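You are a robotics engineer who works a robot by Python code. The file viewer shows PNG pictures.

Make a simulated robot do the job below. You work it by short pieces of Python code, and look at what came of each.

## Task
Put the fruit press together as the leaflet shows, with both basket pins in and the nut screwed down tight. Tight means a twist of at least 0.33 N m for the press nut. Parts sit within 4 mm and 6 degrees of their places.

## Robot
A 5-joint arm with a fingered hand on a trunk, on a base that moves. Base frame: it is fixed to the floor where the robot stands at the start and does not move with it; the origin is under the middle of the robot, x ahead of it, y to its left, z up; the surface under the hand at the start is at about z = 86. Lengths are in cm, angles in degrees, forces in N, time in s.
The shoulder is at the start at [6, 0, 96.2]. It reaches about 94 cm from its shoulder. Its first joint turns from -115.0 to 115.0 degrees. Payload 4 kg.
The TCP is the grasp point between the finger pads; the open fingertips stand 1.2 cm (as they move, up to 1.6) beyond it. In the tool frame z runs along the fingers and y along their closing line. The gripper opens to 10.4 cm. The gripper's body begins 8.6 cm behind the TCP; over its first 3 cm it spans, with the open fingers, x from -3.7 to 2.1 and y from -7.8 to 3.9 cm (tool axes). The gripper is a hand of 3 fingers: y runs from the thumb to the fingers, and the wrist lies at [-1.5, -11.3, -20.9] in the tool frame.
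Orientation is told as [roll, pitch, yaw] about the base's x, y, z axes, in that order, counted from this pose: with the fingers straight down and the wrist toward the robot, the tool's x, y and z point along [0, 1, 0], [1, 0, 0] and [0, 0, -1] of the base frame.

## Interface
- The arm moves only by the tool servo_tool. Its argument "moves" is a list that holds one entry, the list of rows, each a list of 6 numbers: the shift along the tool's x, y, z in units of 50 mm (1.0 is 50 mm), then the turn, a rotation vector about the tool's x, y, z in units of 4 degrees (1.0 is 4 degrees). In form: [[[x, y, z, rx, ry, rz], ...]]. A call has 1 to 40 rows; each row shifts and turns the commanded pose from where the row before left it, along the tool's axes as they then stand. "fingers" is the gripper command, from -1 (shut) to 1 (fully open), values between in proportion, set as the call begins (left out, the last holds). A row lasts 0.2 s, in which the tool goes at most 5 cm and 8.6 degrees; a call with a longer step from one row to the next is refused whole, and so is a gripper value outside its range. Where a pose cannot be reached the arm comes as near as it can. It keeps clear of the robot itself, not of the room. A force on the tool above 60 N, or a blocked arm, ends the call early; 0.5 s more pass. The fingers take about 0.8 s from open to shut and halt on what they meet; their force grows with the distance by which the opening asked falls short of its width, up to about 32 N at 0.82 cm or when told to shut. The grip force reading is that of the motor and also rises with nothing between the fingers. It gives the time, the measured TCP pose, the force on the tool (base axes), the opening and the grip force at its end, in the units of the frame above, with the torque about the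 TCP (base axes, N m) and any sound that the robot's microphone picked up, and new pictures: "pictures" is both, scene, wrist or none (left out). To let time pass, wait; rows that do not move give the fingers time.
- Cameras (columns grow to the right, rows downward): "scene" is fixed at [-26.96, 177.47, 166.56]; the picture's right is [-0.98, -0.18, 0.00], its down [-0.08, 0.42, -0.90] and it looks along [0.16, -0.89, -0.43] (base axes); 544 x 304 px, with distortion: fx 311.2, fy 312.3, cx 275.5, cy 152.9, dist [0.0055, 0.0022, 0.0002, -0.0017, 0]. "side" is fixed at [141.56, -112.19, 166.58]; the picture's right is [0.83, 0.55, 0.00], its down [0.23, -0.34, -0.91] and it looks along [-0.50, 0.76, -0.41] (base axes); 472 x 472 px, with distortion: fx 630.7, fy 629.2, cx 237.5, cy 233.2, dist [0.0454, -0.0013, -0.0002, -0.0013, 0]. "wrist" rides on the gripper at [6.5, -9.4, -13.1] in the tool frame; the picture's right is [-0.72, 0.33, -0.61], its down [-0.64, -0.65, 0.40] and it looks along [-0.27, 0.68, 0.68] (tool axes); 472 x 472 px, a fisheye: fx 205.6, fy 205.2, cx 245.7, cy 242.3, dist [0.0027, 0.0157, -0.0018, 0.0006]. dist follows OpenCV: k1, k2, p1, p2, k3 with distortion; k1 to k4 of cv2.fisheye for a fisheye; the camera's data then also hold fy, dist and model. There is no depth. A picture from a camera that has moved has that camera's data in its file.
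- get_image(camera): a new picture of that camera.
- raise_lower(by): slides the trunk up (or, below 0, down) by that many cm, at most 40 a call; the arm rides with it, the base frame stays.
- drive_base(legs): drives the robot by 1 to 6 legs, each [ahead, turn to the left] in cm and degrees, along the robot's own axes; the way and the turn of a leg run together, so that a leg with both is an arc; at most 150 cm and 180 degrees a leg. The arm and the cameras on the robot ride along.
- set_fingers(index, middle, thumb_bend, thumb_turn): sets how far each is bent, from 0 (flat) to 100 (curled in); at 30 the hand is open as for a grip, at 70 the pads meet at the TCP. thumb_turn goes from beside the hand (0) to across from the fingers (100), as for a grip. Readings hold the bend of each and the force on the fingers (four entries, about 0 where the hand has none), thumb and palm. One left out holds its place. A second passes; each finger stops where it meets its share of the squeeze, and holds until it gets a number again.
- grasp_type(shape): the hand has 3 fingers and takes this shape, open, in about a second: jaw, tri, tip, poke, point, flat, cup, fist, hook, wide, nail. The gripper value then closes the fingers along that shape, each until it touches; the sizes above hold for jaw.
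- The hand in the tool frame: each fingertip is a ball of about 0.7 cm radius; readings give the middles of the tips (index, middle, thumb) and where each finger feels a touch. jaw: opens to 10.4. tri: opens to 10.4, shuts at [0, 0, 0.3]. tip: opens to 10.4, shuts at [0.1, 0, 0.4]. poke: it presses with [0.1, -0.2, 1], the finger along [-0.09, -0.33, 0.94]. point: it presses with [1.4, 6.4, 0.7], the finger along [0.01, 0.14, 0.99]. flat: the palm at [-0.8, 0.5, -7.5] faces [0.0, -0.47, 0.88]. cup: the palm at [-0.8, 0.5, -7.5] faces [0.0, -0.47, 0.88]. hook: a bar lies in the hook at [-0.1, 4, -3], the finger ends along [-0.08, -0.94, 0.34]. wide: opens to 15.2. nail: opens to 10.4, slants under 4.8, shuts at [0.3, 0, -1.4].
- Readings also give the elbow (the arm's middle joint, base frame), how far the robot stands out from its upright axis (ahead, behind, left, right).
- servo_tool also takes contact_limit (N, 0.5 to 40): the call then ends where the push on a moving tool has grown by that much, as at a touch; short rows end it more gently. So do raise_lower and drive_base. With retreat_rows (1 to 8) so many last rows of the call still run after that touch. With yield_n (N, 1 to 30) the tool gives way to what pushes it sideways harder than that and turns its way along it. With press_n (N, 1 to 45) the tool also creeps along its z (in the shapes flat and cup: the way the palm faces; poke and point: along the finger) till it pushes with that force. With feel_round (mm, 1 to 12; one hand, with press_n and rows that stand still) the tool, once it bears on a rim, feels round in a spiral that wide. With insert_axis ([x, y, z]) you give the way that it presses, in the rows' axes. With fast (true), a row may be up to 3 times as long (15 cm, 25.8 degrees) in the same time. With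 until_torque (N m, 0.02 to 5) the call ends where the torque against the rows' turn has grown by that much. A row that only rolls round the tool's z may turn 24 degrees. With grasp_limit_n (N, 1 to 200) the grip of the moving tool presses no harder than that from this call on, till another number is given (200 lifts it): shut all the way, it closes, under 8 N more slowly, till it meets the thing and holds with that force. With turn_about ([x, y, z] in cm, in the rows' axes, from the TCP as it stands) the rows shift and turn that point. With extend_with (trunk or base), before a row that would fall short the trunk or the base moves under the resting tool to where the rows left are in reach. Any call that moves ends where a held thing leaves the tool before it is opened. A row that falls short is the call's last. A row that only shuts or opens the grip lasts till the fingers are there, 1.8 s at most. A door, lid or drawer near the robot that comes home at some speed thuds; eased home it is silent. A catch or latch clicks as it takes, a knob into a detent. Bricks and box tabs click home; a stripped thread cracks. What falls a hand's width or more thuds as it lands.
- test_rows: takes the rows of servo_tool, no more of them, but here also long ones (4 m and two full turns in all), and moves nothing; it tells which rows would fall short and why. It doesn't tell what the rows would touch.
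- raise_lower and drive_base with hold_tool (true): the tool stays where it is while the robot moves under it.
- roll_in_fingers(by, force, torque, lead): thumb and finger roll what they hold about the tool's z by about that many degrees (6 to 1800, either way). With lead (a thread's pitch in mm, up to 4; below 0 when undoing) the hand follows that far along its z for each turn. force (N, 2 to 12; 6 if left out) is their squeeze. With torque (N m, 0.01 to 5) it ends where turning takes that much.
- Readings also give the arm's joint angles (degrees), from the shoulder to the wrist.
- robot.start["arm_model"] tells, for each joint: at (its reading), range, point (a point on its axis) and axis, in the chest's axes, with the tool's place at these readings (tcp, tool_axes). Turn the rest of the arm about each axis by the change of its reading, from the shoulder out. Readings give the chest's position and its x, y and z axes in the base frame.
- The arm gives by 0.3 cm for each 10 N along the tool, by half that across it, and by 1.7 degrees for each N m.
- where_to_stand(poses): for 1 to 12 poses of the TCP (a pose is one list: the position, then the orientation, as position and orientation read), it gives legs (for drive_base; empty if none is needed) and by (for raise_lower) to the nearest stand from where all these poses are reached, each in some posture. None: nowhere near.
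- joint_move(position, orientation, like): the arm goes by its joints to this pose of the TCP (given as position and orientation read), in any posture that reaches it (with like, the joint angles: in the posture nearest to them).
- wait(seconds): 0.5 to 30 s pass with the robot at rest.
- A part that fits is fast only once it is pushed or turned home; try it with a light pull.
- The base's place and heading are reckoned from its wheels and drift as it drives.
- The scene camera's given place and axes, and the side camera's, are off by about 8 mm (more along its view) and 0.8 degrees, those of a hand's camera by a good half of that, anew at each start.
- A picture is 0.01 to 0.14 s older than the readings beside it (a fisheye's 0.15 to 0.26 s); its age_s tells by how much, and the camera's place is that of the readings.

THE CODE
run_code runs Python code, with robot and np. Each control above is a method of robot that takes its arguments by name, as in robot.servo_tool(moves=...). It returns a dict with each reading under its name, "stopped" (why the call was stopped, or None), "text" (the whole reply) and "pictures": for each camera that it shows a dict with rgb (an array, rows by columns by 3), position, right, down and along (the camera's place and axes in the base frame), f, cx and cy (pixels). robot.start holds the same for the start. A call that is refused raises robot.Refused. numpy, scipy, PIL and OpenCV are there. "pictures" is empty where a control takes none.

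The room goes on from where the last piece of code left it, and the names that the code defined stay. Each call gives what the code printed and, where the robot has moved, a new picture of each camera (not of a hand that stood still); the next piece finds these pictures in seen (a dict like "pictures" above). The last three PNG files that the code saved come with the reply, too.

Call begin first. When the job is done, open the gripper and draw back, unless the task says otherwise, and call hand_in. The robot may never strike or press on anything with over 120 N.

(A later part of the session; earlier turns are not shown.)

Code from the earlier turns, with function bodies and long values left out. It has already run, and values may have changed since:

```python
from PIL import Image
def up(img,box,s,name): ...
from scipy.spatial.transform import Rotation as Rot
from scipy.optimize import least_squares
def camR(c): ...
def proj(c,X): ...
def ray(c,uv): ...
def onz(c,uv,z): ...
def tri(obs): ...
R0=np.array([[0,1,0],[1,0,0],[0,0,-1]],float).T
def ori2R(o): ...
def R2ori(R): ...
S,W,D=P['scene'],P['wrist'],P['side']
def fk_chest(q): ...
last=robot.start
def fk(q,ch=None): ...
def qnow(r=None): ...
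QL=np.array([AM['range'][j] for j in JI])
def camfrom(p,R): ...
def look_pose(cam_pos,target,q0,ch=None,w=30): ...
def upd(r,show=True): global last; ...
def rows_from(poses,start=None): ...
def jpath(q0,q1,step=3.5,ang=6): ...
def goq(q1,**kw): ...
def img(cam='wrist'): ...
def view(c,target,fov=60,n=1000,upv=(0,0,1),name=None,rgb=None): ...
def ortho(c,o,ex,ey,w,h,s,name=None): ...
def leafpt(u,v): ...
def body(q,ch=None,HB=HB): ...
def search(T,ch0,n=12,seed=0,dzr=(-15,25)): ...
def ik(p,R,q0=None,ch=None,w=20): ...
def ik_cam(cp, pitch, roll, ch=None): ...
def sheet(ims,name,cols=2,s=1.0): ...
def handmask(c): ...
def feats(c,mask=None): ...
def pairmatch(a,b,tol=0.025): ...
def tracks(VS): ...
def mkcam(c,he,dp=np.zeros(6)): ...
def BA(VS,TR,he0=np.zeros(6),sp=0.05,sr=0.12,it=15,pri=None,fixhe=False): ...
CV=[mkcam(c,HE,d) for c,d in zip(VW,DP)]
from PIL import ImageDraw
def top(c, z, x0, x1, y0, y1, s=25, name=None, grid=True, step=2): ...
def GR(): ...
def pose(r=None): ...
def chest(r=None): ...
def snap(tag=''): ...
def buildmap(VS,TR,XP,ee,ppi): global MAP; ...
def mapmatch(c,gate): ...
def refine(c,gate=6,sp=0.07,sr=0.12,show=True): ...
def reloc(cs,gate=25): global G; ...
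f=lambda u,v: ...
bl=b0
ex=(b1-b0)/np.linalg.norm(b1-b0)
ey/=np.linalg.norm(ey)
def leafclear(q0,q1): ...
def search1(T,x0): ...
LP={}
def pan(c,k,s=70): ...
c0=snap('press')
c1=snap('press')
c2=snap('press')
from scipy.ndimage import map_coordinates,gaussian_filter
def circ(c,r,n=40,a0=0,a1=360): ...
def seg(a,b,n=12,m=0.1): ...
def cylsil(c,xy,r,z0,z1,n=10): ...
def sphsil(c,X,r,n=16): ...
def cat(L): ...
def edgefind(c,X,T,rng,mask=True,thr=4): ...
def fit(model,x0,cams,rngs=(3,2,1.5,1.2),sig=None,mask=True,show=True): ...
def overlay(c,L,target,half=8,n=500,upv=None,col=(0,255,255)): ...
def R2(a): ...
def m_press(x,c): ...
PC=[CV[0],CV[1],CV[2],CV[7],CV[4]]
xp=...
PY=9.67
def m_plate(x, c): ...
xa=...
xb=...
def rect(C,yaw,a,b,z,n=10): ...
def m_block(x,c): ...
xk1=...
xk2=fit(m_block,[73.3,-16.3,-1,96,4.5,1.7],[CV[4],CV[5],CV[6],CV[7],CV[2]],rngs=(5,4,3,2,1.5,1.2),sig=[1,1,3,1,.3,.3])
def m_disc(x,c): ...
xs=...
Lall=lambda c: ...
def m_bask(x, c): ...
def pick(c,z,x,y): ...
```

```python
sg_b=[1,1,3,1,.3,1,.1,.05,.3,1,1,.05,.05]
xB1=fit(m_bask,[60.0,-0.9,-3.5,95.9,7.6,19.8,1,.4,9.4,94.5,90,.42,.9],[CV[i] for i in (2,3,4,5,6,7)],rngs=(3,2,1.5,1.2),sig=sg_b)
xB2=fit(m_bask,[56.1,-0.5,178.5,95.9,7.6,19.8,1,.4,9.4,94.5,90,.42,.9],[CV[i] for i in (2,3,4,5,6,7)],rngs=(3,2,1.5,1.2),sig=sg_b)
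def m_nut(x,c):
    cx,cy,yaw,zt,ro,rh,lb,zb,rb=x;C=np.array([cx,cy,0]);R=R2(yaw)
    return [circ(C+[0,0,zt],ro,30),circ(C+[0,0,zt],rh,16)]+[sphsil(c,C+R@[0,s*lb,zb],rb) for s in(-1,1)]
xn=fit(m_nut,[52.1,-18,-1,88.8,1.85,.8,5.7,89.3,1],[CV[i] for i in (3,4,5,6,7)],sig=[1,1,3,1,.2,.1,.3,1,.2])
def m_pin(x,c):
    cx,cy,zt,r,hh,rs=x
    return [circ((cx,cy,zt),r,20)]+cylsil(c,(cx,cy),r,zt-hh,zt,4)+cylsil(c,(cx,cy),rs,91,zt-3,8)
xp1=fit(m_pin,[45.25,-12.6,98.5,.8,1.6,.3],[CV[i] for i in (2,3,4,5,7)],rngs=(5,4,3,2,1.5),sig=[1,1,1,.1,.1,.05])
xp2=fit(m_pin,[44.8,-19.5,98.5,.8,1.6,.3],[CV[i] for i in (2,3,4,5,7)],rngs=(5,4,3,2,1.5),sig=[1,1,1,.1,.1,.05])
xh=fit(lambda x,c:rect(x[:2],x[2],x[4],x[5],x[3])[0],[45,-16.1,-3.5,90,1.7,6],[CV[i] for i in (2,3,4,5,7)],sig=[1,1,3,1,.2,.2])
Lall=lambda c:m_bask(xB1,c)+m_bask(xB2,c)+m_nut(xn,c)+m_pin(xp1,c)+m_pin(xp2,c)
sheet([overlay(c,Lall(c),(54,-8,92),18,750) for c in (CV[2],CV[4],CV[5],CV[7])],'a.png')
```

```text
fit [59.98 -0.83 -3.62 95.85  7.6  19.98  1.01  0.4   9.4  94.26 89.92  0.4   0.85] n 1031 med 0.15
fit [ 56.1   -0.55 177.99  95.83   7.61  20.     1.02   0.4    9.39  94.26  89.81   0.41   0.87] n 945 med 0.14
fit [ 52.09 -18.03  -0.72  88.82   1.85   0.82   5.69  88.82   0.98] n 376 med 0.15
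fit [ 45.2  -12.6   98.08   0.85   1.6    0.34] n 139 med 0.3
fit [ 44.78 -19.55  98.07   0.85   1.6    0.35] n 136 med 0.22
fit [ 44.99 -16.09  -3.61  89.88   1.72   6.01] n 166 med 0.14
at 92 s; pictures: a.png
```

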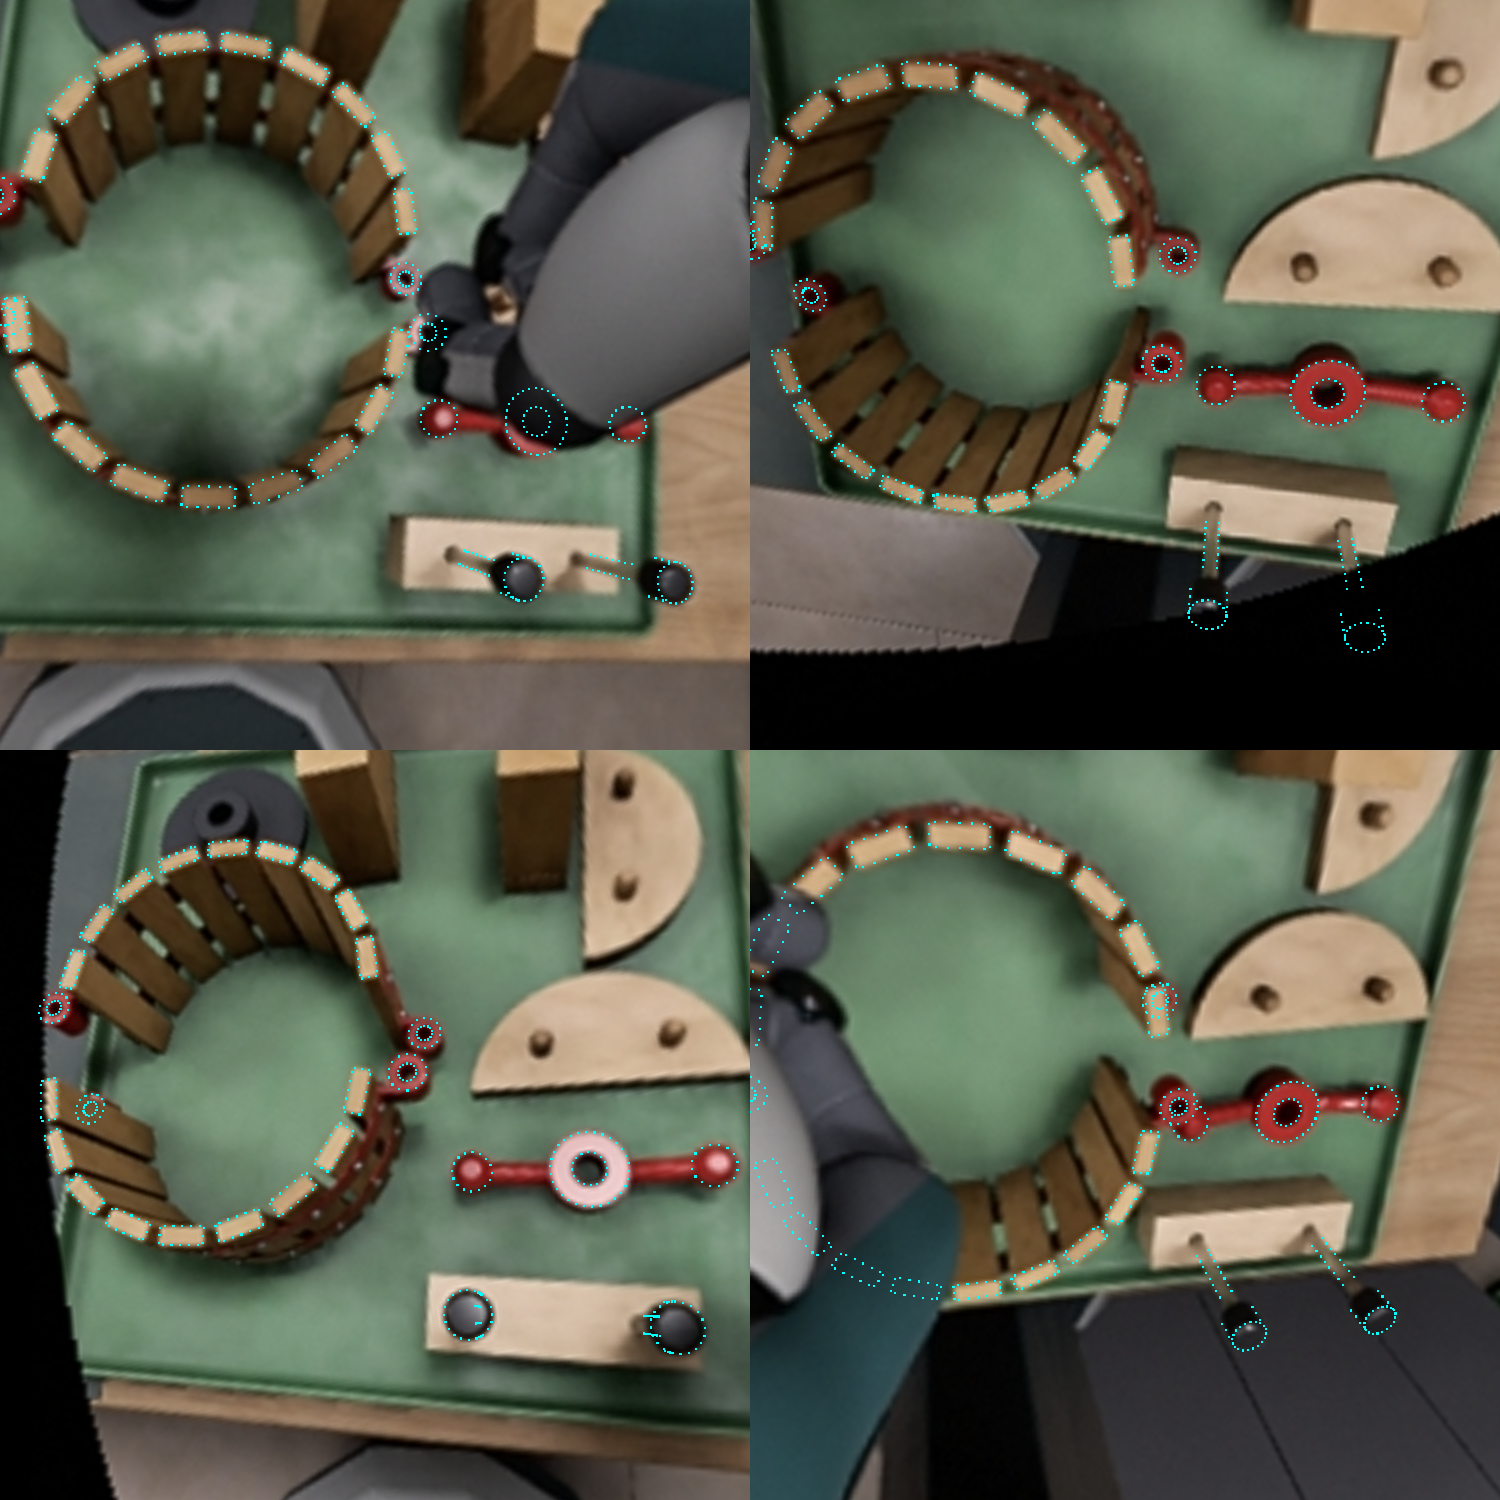

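```python
def movecam(c,x):
    d=dict(c);M=Rot.from_rotvec(x[3:6]).as_matrix()@camR(c);d['position']=np.array(c['position'])+x[:3];d['right'],d['down'],d['along']=M.T;return d
def fitcam(c,Lf,x0=np.zeros(6),rngs=(5,4,3,2,1.5,1.2),sig=(.8,.8,.8,.014,.014,.014)):
    x=np.array(x0,float)
    for rng in rngs:
        cc=movecam(c,x);X,T=cat(Lf(cc));o=edgefind(cc,X,T,rng)
        def f(x):
            r=((proj(movecam(c,x),X)-o[0])*o[1]).sum(1)[o[2]];k=rng/4;return np.r_[np.sign(r)*k*np.sqrt(np.log1p((r/k)**2))/0.5,x/np.array(sig)]
        x=least_squares(f,x,x_scale=sig).x
    r=((proj(movecam(c,x),X)-o[0])*o[1]).sum(1)[o[2]];print('fitcam',x[:3],np.degrees(x[3:]),len(r),np.median(np.abs(r)));return x
u,s,vt=np.linalg.svd(camR(D));D0=dict(D);D0['right'],D0['down'],D0['along']=(u@vt).T
Lside=lambda c:m_block(xk1,c)+m_block(xk2,c)+m_plate(xa,c)[:2]+m_plate(xb,c)[:1]+[circ((64.4,32.19,91.89),12.2,60),circ((64.4,32.19,106.53),.6,8)]+cylsil(c,(64.4,32.19),.72,93,105)+m_pin(xp1,c)+m_pin(xp2,c)+rect(xh[:2],xh[2],xh[4],xh[5],xh[3])[0]+m_bask(xB2,c)[:36]+m_bask(xB1,c)[:36]
pts=[((64.4,32.19,106.53),(60+927/4-.5,170+72/4-.5)),((45.2,-12.6,98.08),(60+283/4-.5,170+356/4-.5)),((44.78,-19.55,98.07),(60+196/4-.5,170+402/4-.5))]+[(p,(60+u/4-.5,170+v/4-.5)) for p,(u,v) in zip(rect(xk2[:2],xk2[2],xk2[4],xk2[5],xk2[3])[1],[(717,553),(585,506),(547,535),(678,586)])]
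x0=least_squares(lambda x:np.r_[(proj(movecam(D0,x),[p for p,u in pts])-[u for p,u in pts]).ravel(),x/np.array([.8,.8,.8,.014,.014,.014])],np.zeros(6)).x
XS=fitcam(D0,Lside,x0,rngs=(2,1.5,1.2))
def side():
    c=dict(D0);c['rgb']=img('side')['rgb'];return movecam(c,XS)
Dc=movecam(D0,XS)
overlay(Dc,Lside(Dc),(62,0,94),32,1100).save('a.png')
upd(robot.grasp_type(shape='tri'));upd(robot.servo_tool(moves=[[[0]*6]],fingers=-0.3));print(last['fingertips'],last['bend'])
def toolview(c,ax,s=22):
    p,R=pose();e=R[:,ax];im=Image.fromarray(ortho(c,p-14*e+4*R[:,2],e,-R[:,2],28,32,s));d=ImageDraw.Draw(im)
    for a in range(-14,15,2):
        d.text(((a+14)*s-4,0),str(a),fill=(255,255,0))
        for z in range(-28,4,2):
            u,v=(a+14)*s,(z+28)*s;d.line([u-2,v,u+2,v],fill=(0,255,255));d.line([u,v-2,u,v+2],fill=(0,255,255))
            if a==-14:d.text((0,v-5),str(z),fill=(255,255,0))
    return im
ims=[]
for q,ax in (([110,30,55,58,0],1),([110,30,55,80,-25],1),([110,30,55,80,25],0),([110,30,55,80,160],0)):
    goq(q);robot.wait(seconds=0.5);c=side();p,R=pose();print('view dir in tool',R.T@(p-c['position'])/np.linalg.norm(p-c['position']));ims.append(toolview(c,ax))
sheet(ims,'b.png')
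```

```text
fitcam [-0.13  0.51 -0.4 ] [-0.21  0.01 -0.05] 720 0.18410363610475747
t 92.6 p [49.98, 24.06, 134.44] o [0.2, 1.9, 2.0] F [-0.7, -0.3, 0.4] M [0.0, 0.0, 0.0] w 9.63 g 0.0 ff [0.1, 0.0, 0.0, 0.0, 0.0, 0.1] stop None 
t 95.4 p [50.03, 23.96, 134.49] o [0.1, 1.9, 2.0] F [0.5, -0.4, 0.7] M [0.0, -0.01, -0.02] w 3.49 g 0.2 ff [0.0, 0.1, 0.0, 0.0, 0.0, 0.1] stop None 
[[0.88, 2.46, 0.44], [-0.91, 2.48, 0.39], [-0.06, -2.59, 0.32]] [56.0, 56.0, 57.0, 100.0]
t 97.7 p [62.94, -3.44, 128.52] o [-0.2, 0.2, -22.2] F [-0.1, -0.2, -0.6] M [0.0, -0.02, -0.02] w 3.48 g 0.0 ff [0.1, 0.0, 0.0, 0.0, 0.1, 0.0] stop None 
view dir in tool [ 0.51 -0.82  0.27]
t 99.8 p [53.95, -1.06, 125.54] o [-7.0, 23.0, -0.3] F [-0.8, 0.6, 0.6] M [0.01, 0.01, -0.01] w 3.48 g 0.1 ff [0.0, 0.0, 0.0, 0.0, 0.1, 0.0] stop None 
view dir in tool [ 0.8  -0.44  0.4 ]
t 102.4 p [56.39, 1.03, 126.24] o [6.8, 23.7, -44.1] F [0.8, 0.8, -0.5] M [0.03, 0.02, -0.03] w 3.48 g 0.0 ff [0.1, 0.0, 0.1, 0.0, 0.0, 0.0] stop None 
view dir in tool [ 0.07 -0.76  0.64]
t 107.8 p [61.02, -3.97, 127.62] o [8.4, 51.2, -176.0] F [0.4, 0.2, 0.3] M [-0.01, -0.02, -0.02] w 3.48 g 0.1 ff [0.1, 0.0, 0.1, 0.0, 0.0, 0.1] stop None 
view dir in tool [-0.76  0.54 -0.35]
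at 108 s; pictures: scene, wrist, side, a.png, b.png
```

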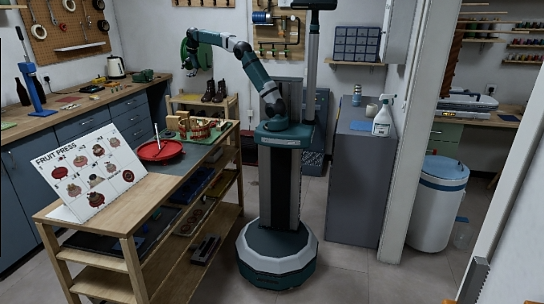

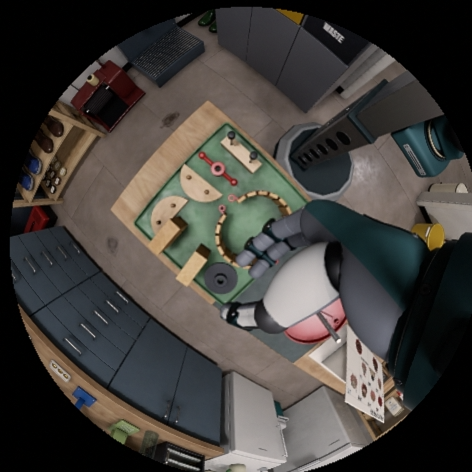

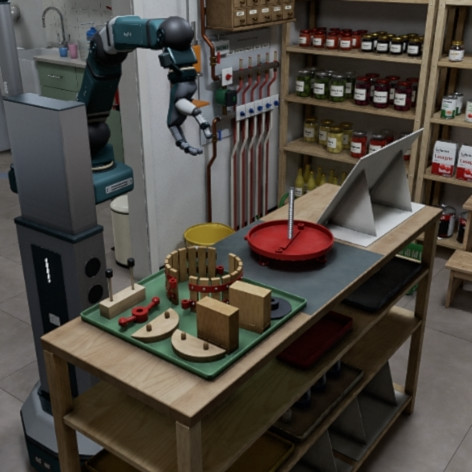

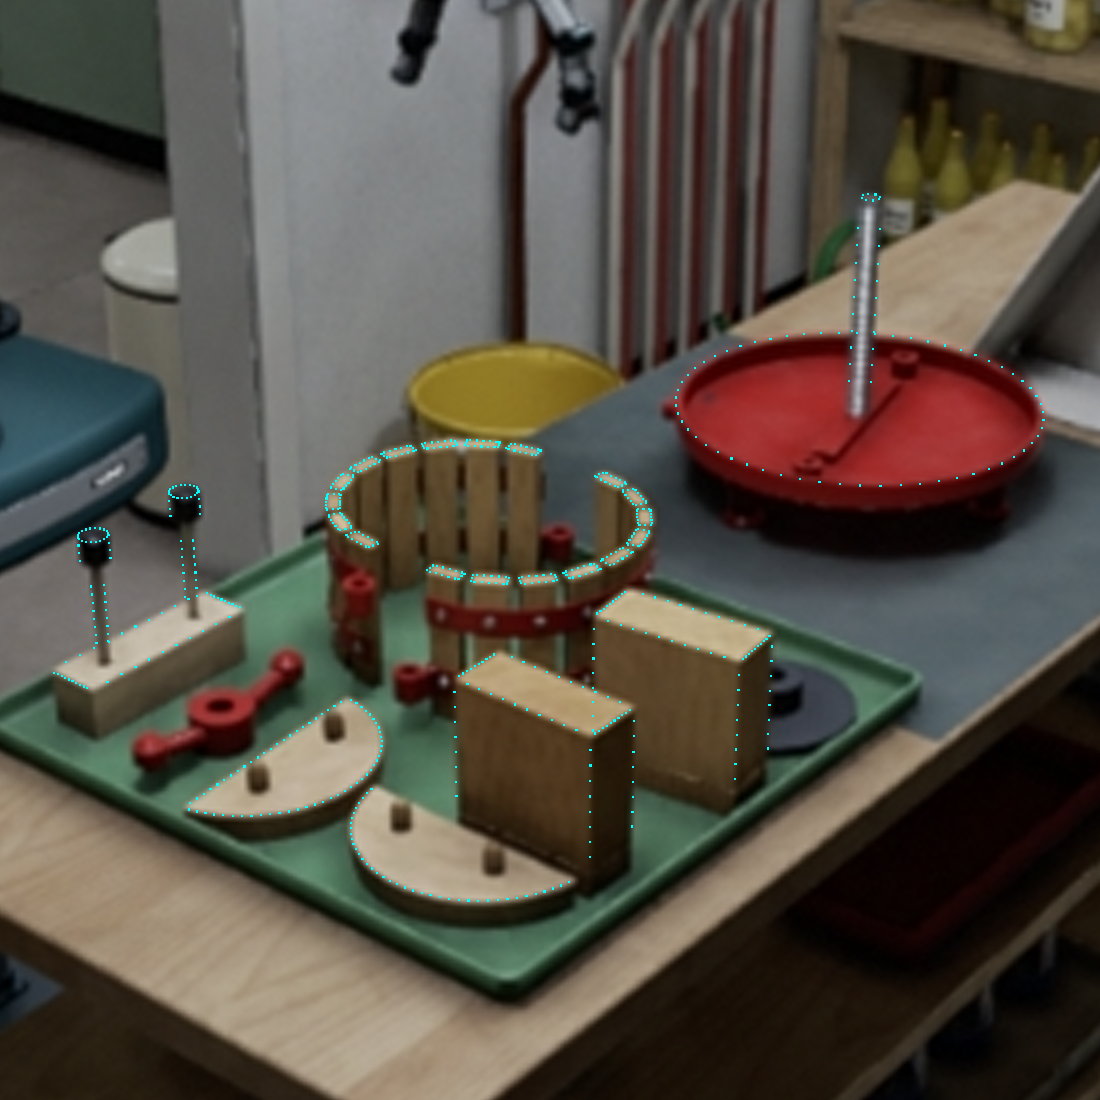

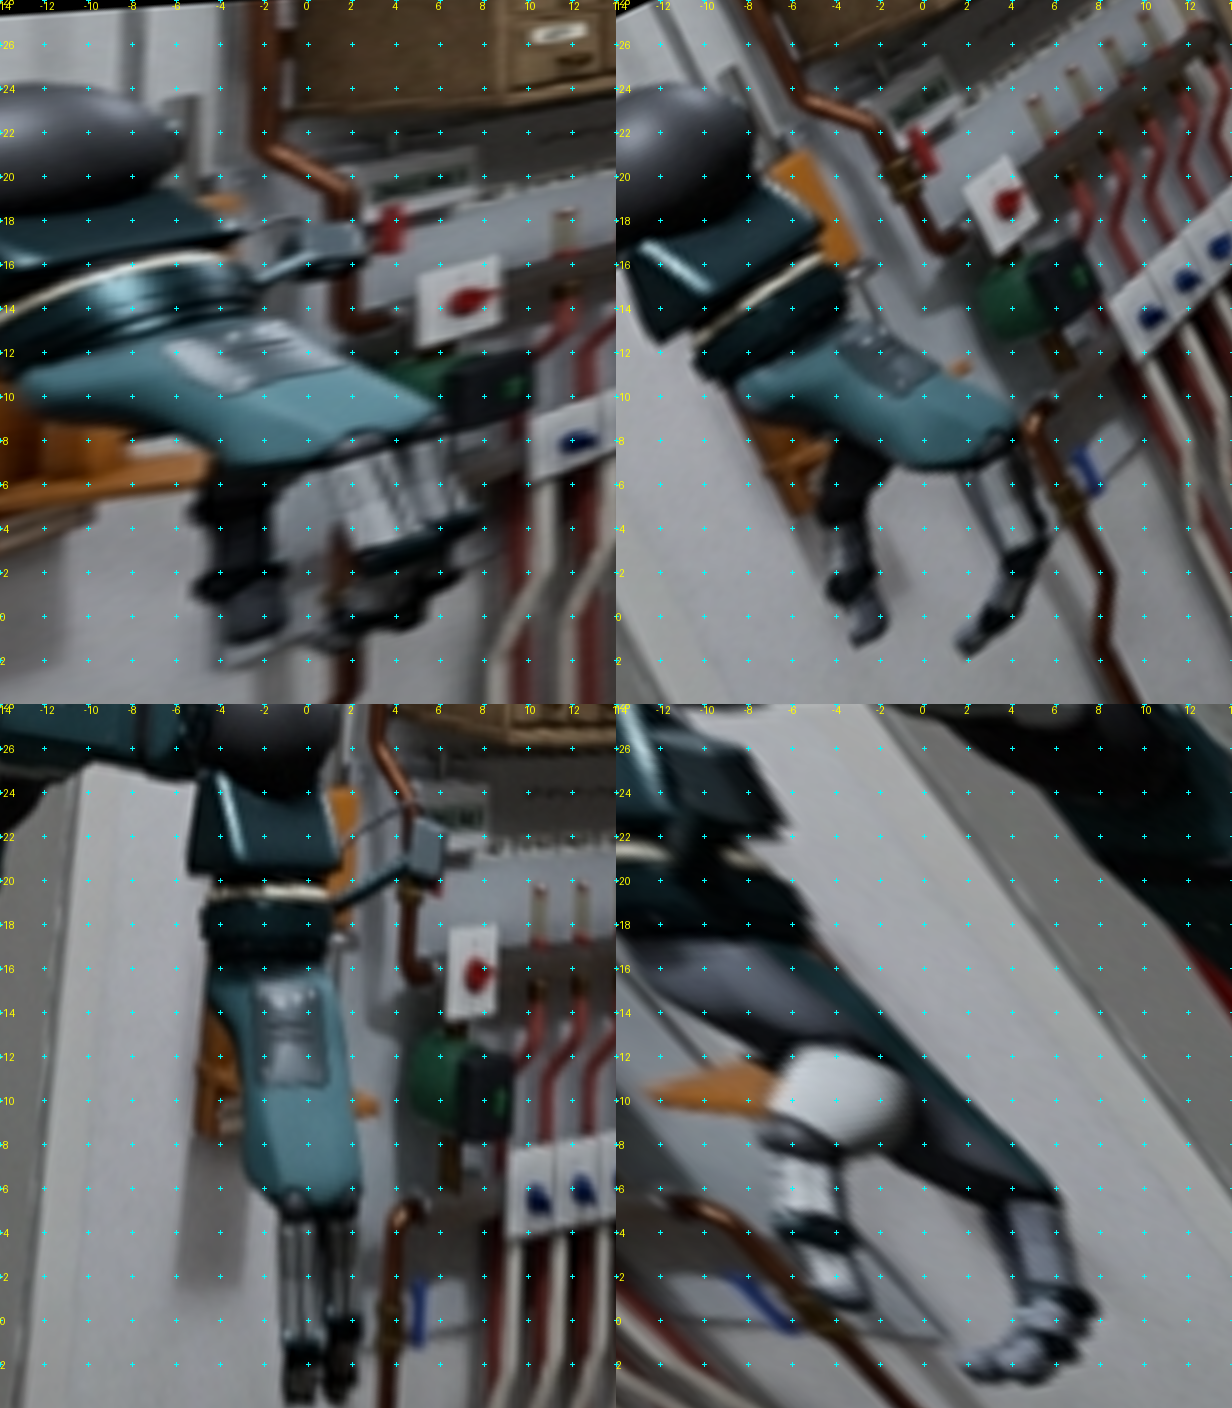

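```python
def f(q):
    p,R,_=fk(q);d=p-Dc['position'];d/=np.linalg.norm(d);return np.r_[30*(R[:,0]-d),(p-[66,-2,118])*0.1]
s=least_squares(f,[108,30,55,70,-45],bounds=(QL[:,0]+3,QL[:,1]-3));print(s.x,s.fun,fk(s.x)[0])
goq(s.x)
ims=[];FT={}
for sh,vals in (('jaw',(1,0,-0.6,-1)),('tri',(-0.6,-1)),('tip',(-0.6,-1)),('nail',(-0.6,)),('poke',(None,)),('point',(None,)),('wide',(0.4,))):
    upd(robot.grasp_type(shape=sh),False)
    for v in vals:
        if v is not None: upd(robot.servo_tool(moves=[[[0]*6]],fingers=v),False)
        upd(robot.wait(seconds=0.5),False)
        print(sh,v,last['grip_width'],last['fingertips'],last['bend'],last['grasp_force']);FT[sh,v]=np.array(last['fingertips'])
        im=toolview(side(),1).crop((40,170,560,704));ImageDraw.Draw(im).text((5,5),f'{sh} {v}',fill=(255,255,0));ims.append(im)
sheet(ims[:6],'a.png',3);sheet(ims[6:],'b.png',3)
```

```text
[105.22  45.16  43.61  66.5  -54.54] [ 0. -0.  0.  0. -0. -0.] [ 66.  -2. 118.]
t 116.1 p [65.8, -1.99, 117.89] o [-21.2, 20.6, 26.6] F [-0.3, 0.1, -0.3] M [-0.01, -0.02, 0.01] w 3.48 g 0.0 ff [0.0, 0.0, 0.0, 0.1, 0.0, 0.0] stop None 
jaw 1 9.83 [[0.64, 5.7, 0.32], [-1.11, 5.9, 0.41], [0.07, -6.06, 0.2]] [31.0, 30.0, 33.0, 97.0] 0.1
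jaw 0 5.19 [[0.65, 3.31, 0.41], [-1.05, 3.34, 0.5], [-0.02, -3.39, 0.33]] [50.0, 50.0, 51.0, 100.0] 0.0
jaw -0.6 1.99 [[0.63, 1.7, 0.48], [-1.04, 1.72, 0.4], [-0.03, -1.87, 0.3]] [62.0, 63.0, 62.0, 100.0] 0.0
jaw -1 0.0 [[0.6, 0.37, 0.45], [-0.71, 0.43, 0.3], [-0.05, -0.08, 0.21]] [70.0, 71.0, 70.0, 100.0] 32.1
tri -0.6 1.92 [[0.93, 1.81, 0.35], [-0.77, 1.73, 0.38], [0.02, -1.83, 0.3]] [62.0, 63.0, 63.0, 100.0] 0.0
tri -1 0.0 [[0.82, 0.2, 0.42], [-1.08, 0.17, 0.2], [-0.1, 0.27, 0.08]] [71.0, 72.0, 70.0, 100.0] 32.1
tip -0.6 2.22 [[-0.04, 1.68, 0.46], [-0.9, -0.32, -4.66], [-0.02, -1.7, 0.26]] [62.0, 93.0, 62.0, 100.0] 0.0
tip -1 0.0 [[0.14, 0.22, 0.33], [-0.85, -0.39, -5.51], [-0.47, -0.18, 0.16]] [71.0, 98.0, 71.0, 100.0] 32.0
nail -0.6 2.02 [[0.32, 1.71, -1.42], [-0.91, -0.39, -4.74], [0.32, -1.81, -1.53]] [72.0, 93.0, 50.0, 100.0] 0.0
poke None 0.0 [[0.19, 0.05, 0.38], [-0.84, -0.37, -4.67], [0.72, -0.36, -4.06]] [70.0, 93.0, 100.0, 100.0] 0.1
point None 0.0 [[1.49, 6.32, -0.05], [-0.99, -0.69, -5.82], [1.82, 3.12, -2.63]] [29.0, 100.0, 99.0, 87.0] 0.0
wide 0.4 10.41 [[0.58, 5.56, 0.43], [-1.09, 5.96, 0.31], [-0.01, -5.97, 0.05]] [32.0, 30.0, 33.0, 97.0] 0.1
at 148 s; pictures: scene, wrist, side, a.png, b.png
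```

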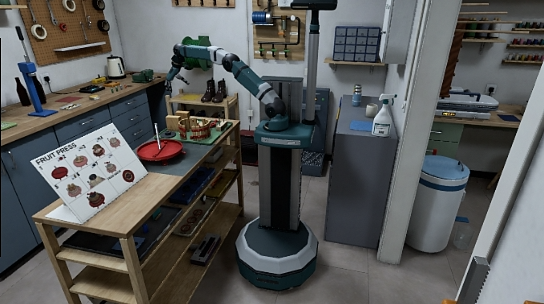

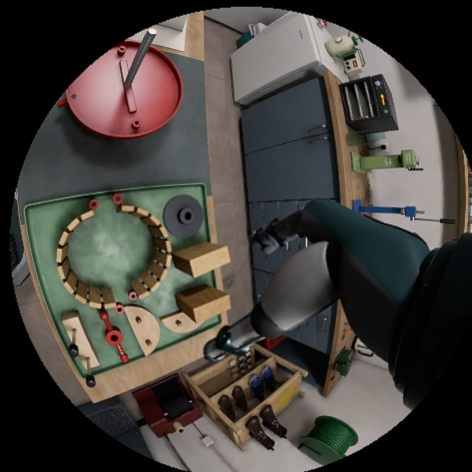

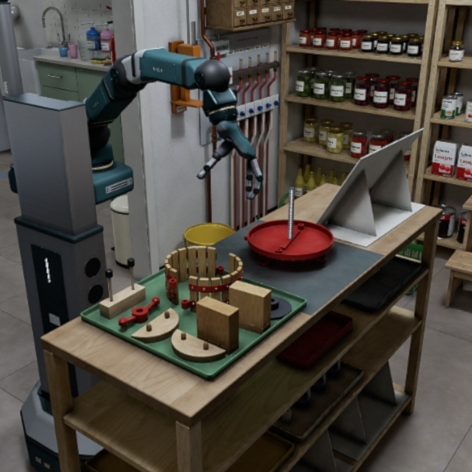

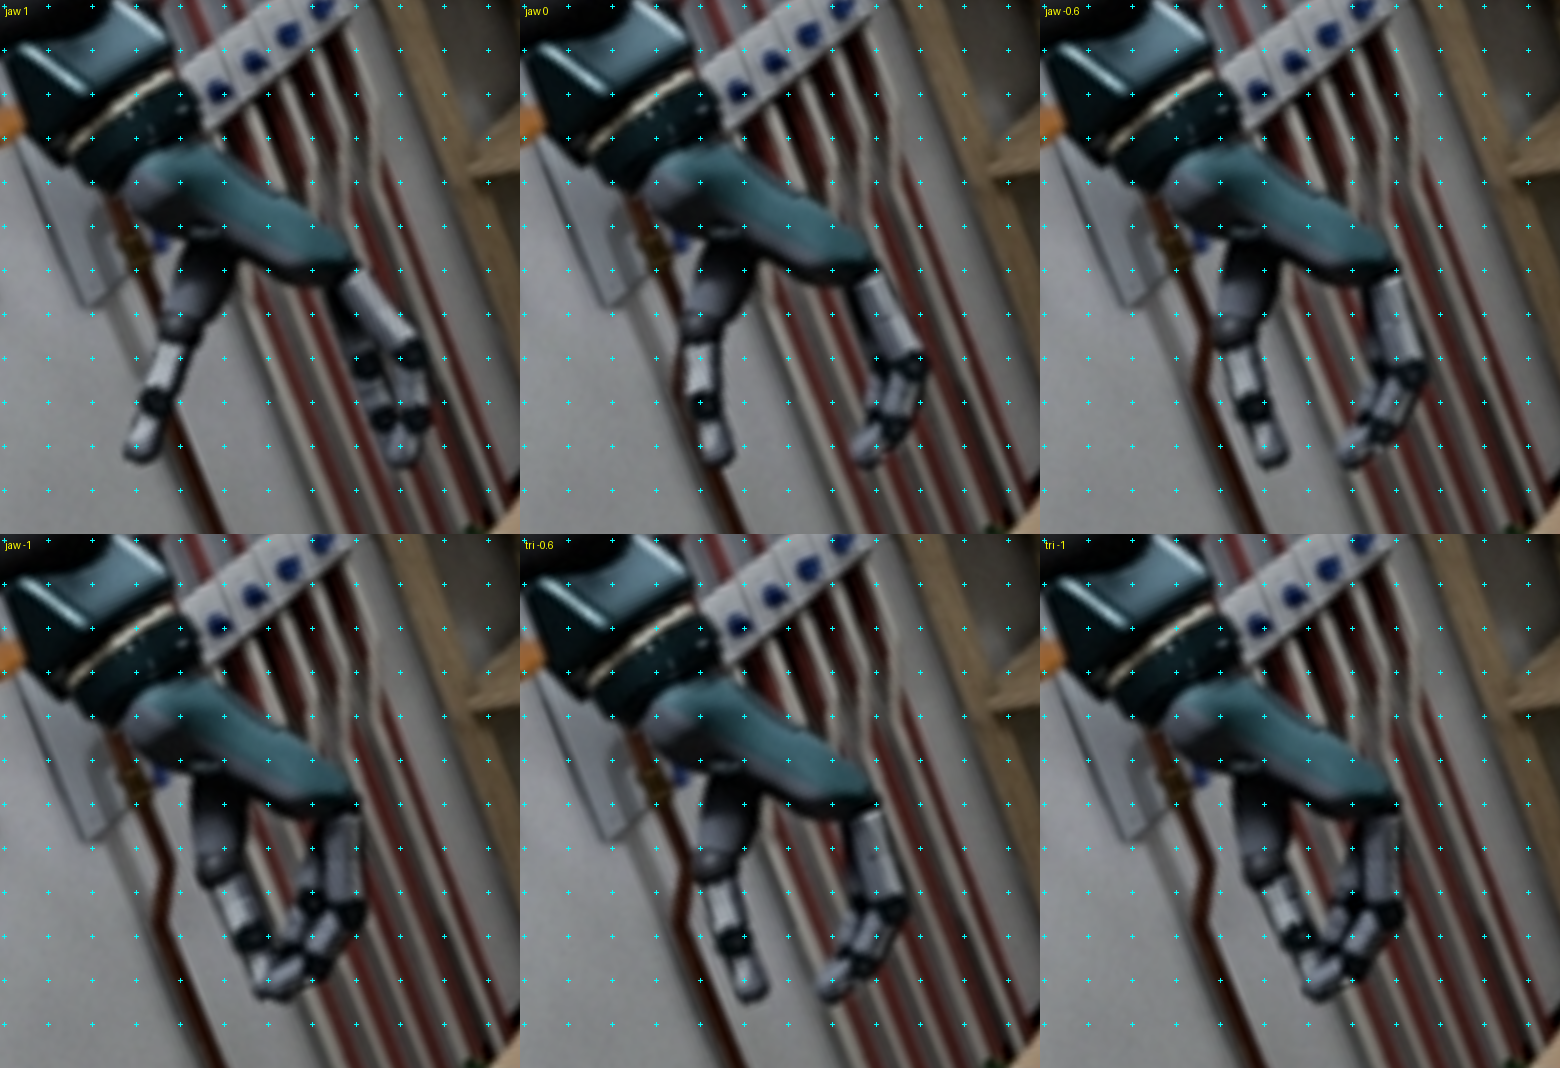

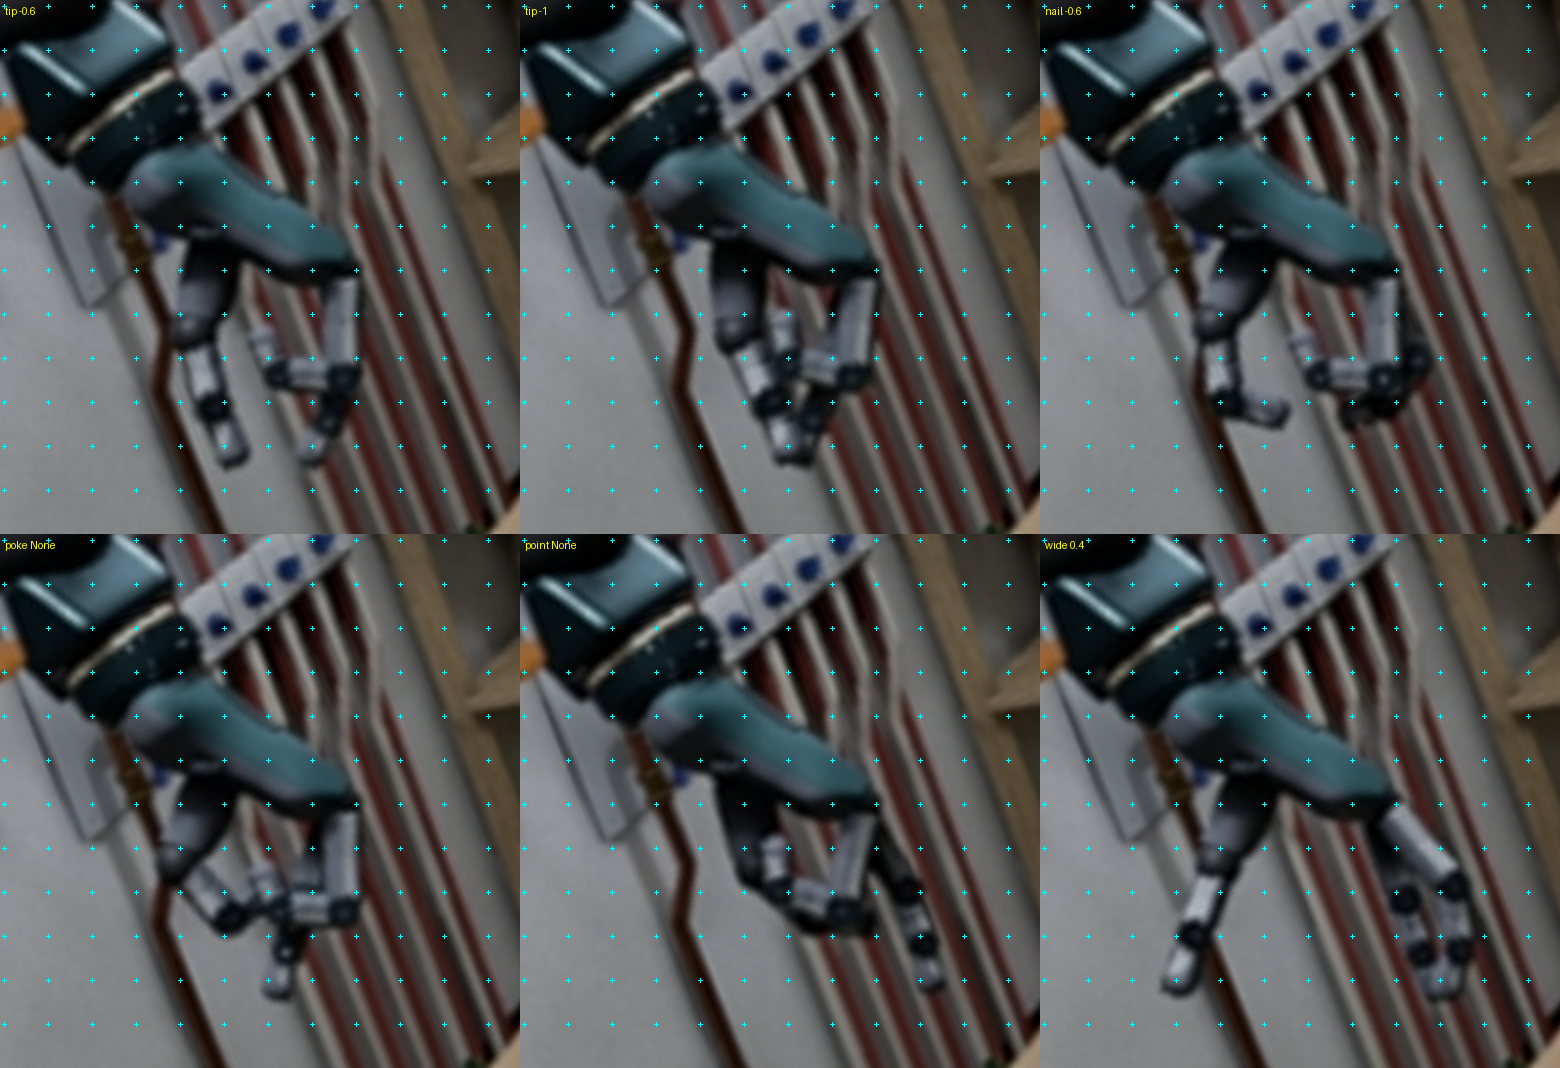

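```python
from scipy.spatial import cKDTree
def caps(a,b,r0,r1=None,st=0.5):
    a=np.array(a,float);b=np.array(b,float);n=int(np.linalg.norm(b-a)/st)+2;s=np.linspace(0,1,n)[:,None]
    return np.c_[a+(b-a)*s,r0+((r1 or r0)-r0)*s]
def hand(w,shape='tri'):
    h=w/2+0.72;I=lambda v:np.interp(h,[.4,1.75,3.35,5.9,8.3],v);S_=[]
    xi,xm=(.63,-1.08) if shape in('jaw','wide') else (.88,-.85)
    zt=I([.4,.42,.45,.35,-1.3])
    if shape in('tip','poke'):
        xi=0.05
        for a,b in (((-1.2,3.2,-7.9),(-1.1,3.4,-3.1)),((-1.1,3.4,-3.1),(-1,.4,-3.2)),((-1,.4,-3.2),(-.9,-.3,-4.7))): S_.append(caps(a,b,.85))
    else:
        J=[(-1.2,3.2,-7.9),(-1.15,I([3.7,4.8,5.6,6.6,7.3]),I([-3.1,-3.3,-3.6,-4.1,-5.2])),(xm,I([2.2,3.5,4.8,6.7,8.3]),I([-.5,-.8,-.9,-1.2,-2.8])),(xm,h,zt)]
        S_+=[caps(J[0],J[1],.9),caps(J[1],J[2],.8),caps(J[2],J[3],.75,.7)]
    J=[(1.2,2.4,-7.5),(1.0,I([2.1,3.2,3.9,4.5,6]),I([-3.5,-3.4,-3.5,-3.7,-4.6])),(xi,I([.9,2.5,3.6,5.3,7.4]),I([-1.2,-1.1,-1.1,-1.2,-2.7])),(xi,h,zt)]
    S_+=[caps(J[0],J[1],.9),caps(J[1],J[2],.8),caps(J[2],J[3],.75,.7)]
    J=[(.3,-2.2,-9.5),(.3,I([-2.5,-3.3,-3.9,-4.1,-5]),-5.6),(0,I([-.9,-2.5,-3.7,-5.1,-6.9]),I([-1.8,-1.7,-1.8,-2,-3])),(0,-h,zt-.12)]
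    S_+=[caps(J[0],J[1],1.7,1.3),caps(J[1],J[2],.9,.8),caps(J[2],J[3],.78,.72)]
    for x0,x1 in ((-1.5,-2.6),(-.3,-1.3),(1,0)): S_+=[caps((x0,2.5,-8.4),(x0,-1,-10),1.35,1.7),caps((x0,-1,-10),(x1,-5,-11.8),1.7,1.9)]
    S_+=[caps((-1.65,-6.3,-14.2),(-1.65,-11.3,-20.9),3.4,4.6),caps((6.9,-9.8,-13.8),(6.9,-10.3,-14.3),1.9),caps((1,-7.5,-13.5),(6,-10,-14.5),.8)]
    return np.vstack(S_)
def pc_cyl(c,r,z0,z1,cap=True,st=.25,ri=0):
    o=[circ((c[0],c[1],z),r,max(8,int(6.3*r/st)))[0] for z in np.linspace(z0,z1,int((z1-z0)/st)+2)]
    if cap:o+=[circ((c[0],c[1],z1),x,max(3,int(6.3*x/st)))[0] for x in np.arange(ri,r,st)]
    return np.vstack(o)
def pc_box(c,yaw,a,b,z0,z1,st=.25):
    g=np.stack(np.meshgrid(np.linspace(-a,a,int(2*a/st)+2),np.linspace(-b,b,int(2*b/st)+2),np.linspace(z0,z1,int((z1-z0)/st)+2)),-1).reshape(-1,3)
    g=g[(abs(g[:,0])>a-1e-6)|(abs(g[:,1])>b-1e-6)|(g[:,2]>z1-1e-6)];return g@R2(yaw).T+[c[0],c[1],0]
def place(Pp,x,y,yaw,z): return Pp@R2(yaw).T+[x,y,z]
_p=pc_cyl((0,0),6.97,0,1.9);LOC={}
LOC['plate']=np.vstack([_p[_p[:,0]>.9],pc_box((.95,0),0,.05,6.9,0,1.9)]+[pc_cyl((2.95,s*3.2),.55,1.9,3.4) for s in(-1,1)])
LOC['bask']=np.vstack([pc_box(R2(20*k)@[7.6,0,0],20*k,.4,1,0,9.55) for k in range(-4,5)]+[pc_cyl((0,9.4),.88,6,8),pc_cyl((0,-9.4),.88,1.55,3.55)]+[circ((0,0,z),8.3,100,-88,88)[0] for z in(1.8,2.5,3.2,6.2,7,7.7)])
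LOC['block']=pc_box((0,0),0,4.5,1.8,0,10)
LOC['disc']=np.vstack([pc_cyl((0,0),5,0,.5),pc_cyl((0,0),1.8,.5,2.55)])
LOC['nut']=np.vstack([pc_cyl((0,0),1.85,0,2.5)]+[pc_cyl((0,s*5.7),1,1.5,3.5) for s in(-1,1)]+[pc_box((0,0),0,.55,5,1,2.6)])
LOC['pin']=np.vstack([pc_cyl((0,0),.3,0,10),pc_cyl((0,0),.85,9.9,11.8)])
ZT,ZD=86.3,90.4
OBJ=dict(A=('plate',55.78,-19.35,.49,ZT),B=('plate',70.71,-18.32,-94.07,ZT),B1=('bask',59.98,-.83,-3.62,ZT),B2=('bask',56.1,-.55,178,ZT),K1=('block',75.33,-6.5,2.46,ZT),K2=('block',73.44,-16.67,-3.55,ZT),disc=('disc',75.57,2.61,0,ZT),nut=('nut',52.09,-18.03,-.72,ZT),P1=('pin',45.2,-12.6,0,ZT),P2=('pin',44.78,-19.55,0,ZT))
_d=np.vstack([pc_cyl((0,0),.72,90.4,106.55),pc_cyl((0,0),12.2,90,91.9,False),pc_cyl((0,0),11.8,90.4,91.9,False),pc_box((0,0),0,.72,6.6,90.4,91.45)]+[pc_cyl((0,s*9.4),.85,90.4,91.8) for s in(-1,1)])
STAT=dict(press=place(_d,64.4,32.19,PY,0),holder=pc_box((44.99,-16.09),-3.6,1.72,6,86.3,89.9),
 leaf=np.array([bl+ex*u+ey*v for u in np.arange(-.5,43,.5) for v in np.arange(-1,31,.5)]),
 tray=np.vstack([seg([*a,z],[*b,z],150,0)[0] for z in(86.8,87.5) for a,b in zip([(42.3,12),(81.7,9.6),(79.3,-27.8),(40.2,-25.4)],[(81.7,9.6),(79.3,-27.8),(40.2,-25.4),(42.3,12)])]))
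def cloud(k): return STAT[k] if k in STAT else place(LOC[OBJ[k][0]],*OBJ[k][1:])
_TREE={}
def tree(k):
    key=(k,OBJ.get(k) if k in OBJ else id(STAT[k]))
    if key not in _TREE:_TREE[key]=cKDTree(cloud(k))
    return _TREE[key]
def clear(p,R,H,skip=(),lim=4):
    X=p+H[:,:3]@R.T;o={}
    for k in list(STAT)+list(OBJ):
        if k in skip: continue
        d=tree(k).query(X,distance_upper_bound=9)[0]-H[:,3];j=d.argmin()
        if d[j]<lim:o[k]=(round(float(d[j]),2),tuple(float(v) for v in np.round(H[j,:3],1)))
    return o
def gripR(az,phi=0,psi=0):
    # az: azimuth of the closing line; phi>0: hand's top leans to tool +x (left); psi>0: fingers' side goes down (roll axis toward vertical)
    return R2(az)@Rot.from_euler('y',psi,degrees=True).as_matrix()@Rot.from_euler('x',-phi,degrees=True).as_matrix()@R0
def armaz(R):
    a=R@[0,.6,.8];return np.degrees(np.arctan2(a[1],a[0]))
def shoulder_y(p,R,x0=1.0):
    w=p+R@[-1.65,-11.27,-20.88];return w[1]-(w[0]-x0)*np.tan(np.radians(armaz(R)))
def loc2w(o,v): return R2(o[3])@np.array(v,float)+[o[1],o[2],o[4]]
Hh3=hand(3)
for az in (-10,-20,-25,-30,-40):
  for phi in (-10,0,10):
    R=gripR(az,phi);p=loc2w(OBJ['B'],(2.95,-3.2,1.9+1.2));print('B',az,phi,round(armaz(R)),round(shoulder_y(p,R)),clear(p,R,Hh3,['B'],2.5))
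for az in (0,-10,-20,-30,-40):
  for phi in (0,10,20):
    R=gripR(az,phi);p=loc2w(OBJ['A'],(2.95,3.2,3.1));T=('plate',64.4,32.19,PY,ZD);R_=R2(9.2)@R;p_=loc2w(T,(2.95,3.2,3.1))
    print('A',az,phi,round(armaz(R)),round(shoulder_y(p,R)),round(shoulder_y(p_,R_)),clear(p,R,Hh3,['A','B'],2),clear(p_,R_,Hh3,[],2))
```

```text
B -10 -10 3 -27 {'A': (1.9, (0.0, -2.2, 0.3)), 'K2': (1.55, (0.9, 2.2, 0.4))}
B -10 0 -10 -11 {'A': (1.9, (0.0, -2.2, 0.3)), 'K2': (1.15, (1.2, 2.5, -7.0))}
B -10 10 -23 7 {'A': (1.9, (0.0, -2.2, 0.3)), 'K2': (-0.11, (1.2, 2.4, -7.5))}
B -20 -10 -7 -16 {'A': (1.97, (0.0, -2.2, 0.3)), 'K2': (1.97, (0.9, 2.2, 0.4))}
B -20 0 -20 1 {'A': (1.95, (0.0, -2.2, 0.3)), 'K2': (1.62, (1.2, 2.5, -7.0))}
B -20 10 -33 21 {'A': (1.94, (0.0, -2.2, 0.3)), 'K2': (0.37, (1.2, 2.4, -7.5))}
B -25 -10 -12 -10 {'A': (2.03, (0.0, -2.2, 0.3)), 'K2': (2.18, (0.9, 2.2, 0.4))}
B -25 0 -25 8 {'A': (2.01, (0.0, -2.2, 0.3)), 'K2': (1.73, (1.0, 0.8, -9.2))}
B -25 10 -38 30 {'A': (1.99, (0.0, -2.2, 0.3)), 'K2': (0.55, (1.0, 1.6, -8.8))}
B -30 -10 -17 -3 {'A': (2.1, (0.0, -2.2, 0.3)), 'K2': (2.39, (0.9, 2.2, 0.4))}
B -30 0 -30 15 {'A': (2.08, (0.0, -2.2, 0.3)), 'K2': (1.79, (1.0, 0.8, -9.2))}
B -30 10 -43 40 {'A': (2.06, (0.0, -2.2, 0.3)), 'K2': (0.67, (1.0, 1.2, -9.0))}
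B -40 -10 -27 10 {'A': (2.31, (0.0, -2.2, 0.3))}
B -40 0 -40 32 {'A': (2.28, (0.0, -2.2, 0.3)), 'K2': (1.88, (1.0, 0.3, -9.4))}
B -40 10 -53 66 {'A': (2.25, (0.0, -2.2, 0.3)), 'K2': (0.84, (1.0, 0.3, -9.4))}
A 0 0 0 -18 24 {} {'press': (-1.36, (-2.2, -3.4, -11.1))}
A 0 10 -13 -3 40 {} {'press': (0.52, (-2.3, -3.8, -11.3))}
A 0 20 -25 11 54 {'B2': (1.62, (0.3, -3.1, -6.9))} {'press': (1.04, (0.0, -2.2, 0.3))}
A -10 0 -10 -8 35 {} {'press': (-0.75, (-2.0, -3.0, -10.9))}
A -10 10 -23 8 51 {} {'press': (1.03, (0.0, -2.2, 0.3))}
A -10 20 -35 24 67 {'B2': (1.15, (0.3, -3.2, -6.5))} {'press': (1.04, (0.0, -2.2, 0.3))}
A -20 0 -20 3 47 {} {'press': (-0.21, (-1.8, -2.2, -10.5))}
A -20 10 -33 21 64 {'B2': (1.68, (0.3, -3.5, -5.6))} {'press': (1.03, (0.0, -2.2, 0.3))}
A -20 20 -45 41 83 {'B2': (0.79, (0.3, -3.3, -6.0))} {'press': (1.04, (0.0, -2.2, 0.3))}
A -30 0 -30 15 59 {} {'press': (0.22, (-1.7, -1.8, -10.4))}
A -30 10 -43 37 79 {'B2': (1.27, (0.3, -3.5, -5.6))} {'press': (1.05, (0.0, -2.2, 0.3))}
A -30 20 -55 66 103 {'B2': (0.57, (0.3, -3.5, -5.6))} {'press': (1.06, (0.0, -2.2, 0.3))}
A -40 0 -40 30 73 {'B2': (1.65, (0.3, -3.5, -5.6))} {'press': (0.5, (-1.5, -0.6, -9.8))}
A -40 10 -53 60 98 {'B2': (1.06, (0.3, -3.5, -5.6))} {'press': (1.1, (0.0, -2.2, 0.3))}
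A -40 20 -65 106 132 {'B2': (0.66, (0.3, -3.5, -5.6))} {'press': (1.1, (0.0, -2.2, 0.3))}
at 148 s; pictures: none, as the robot has not moved
```

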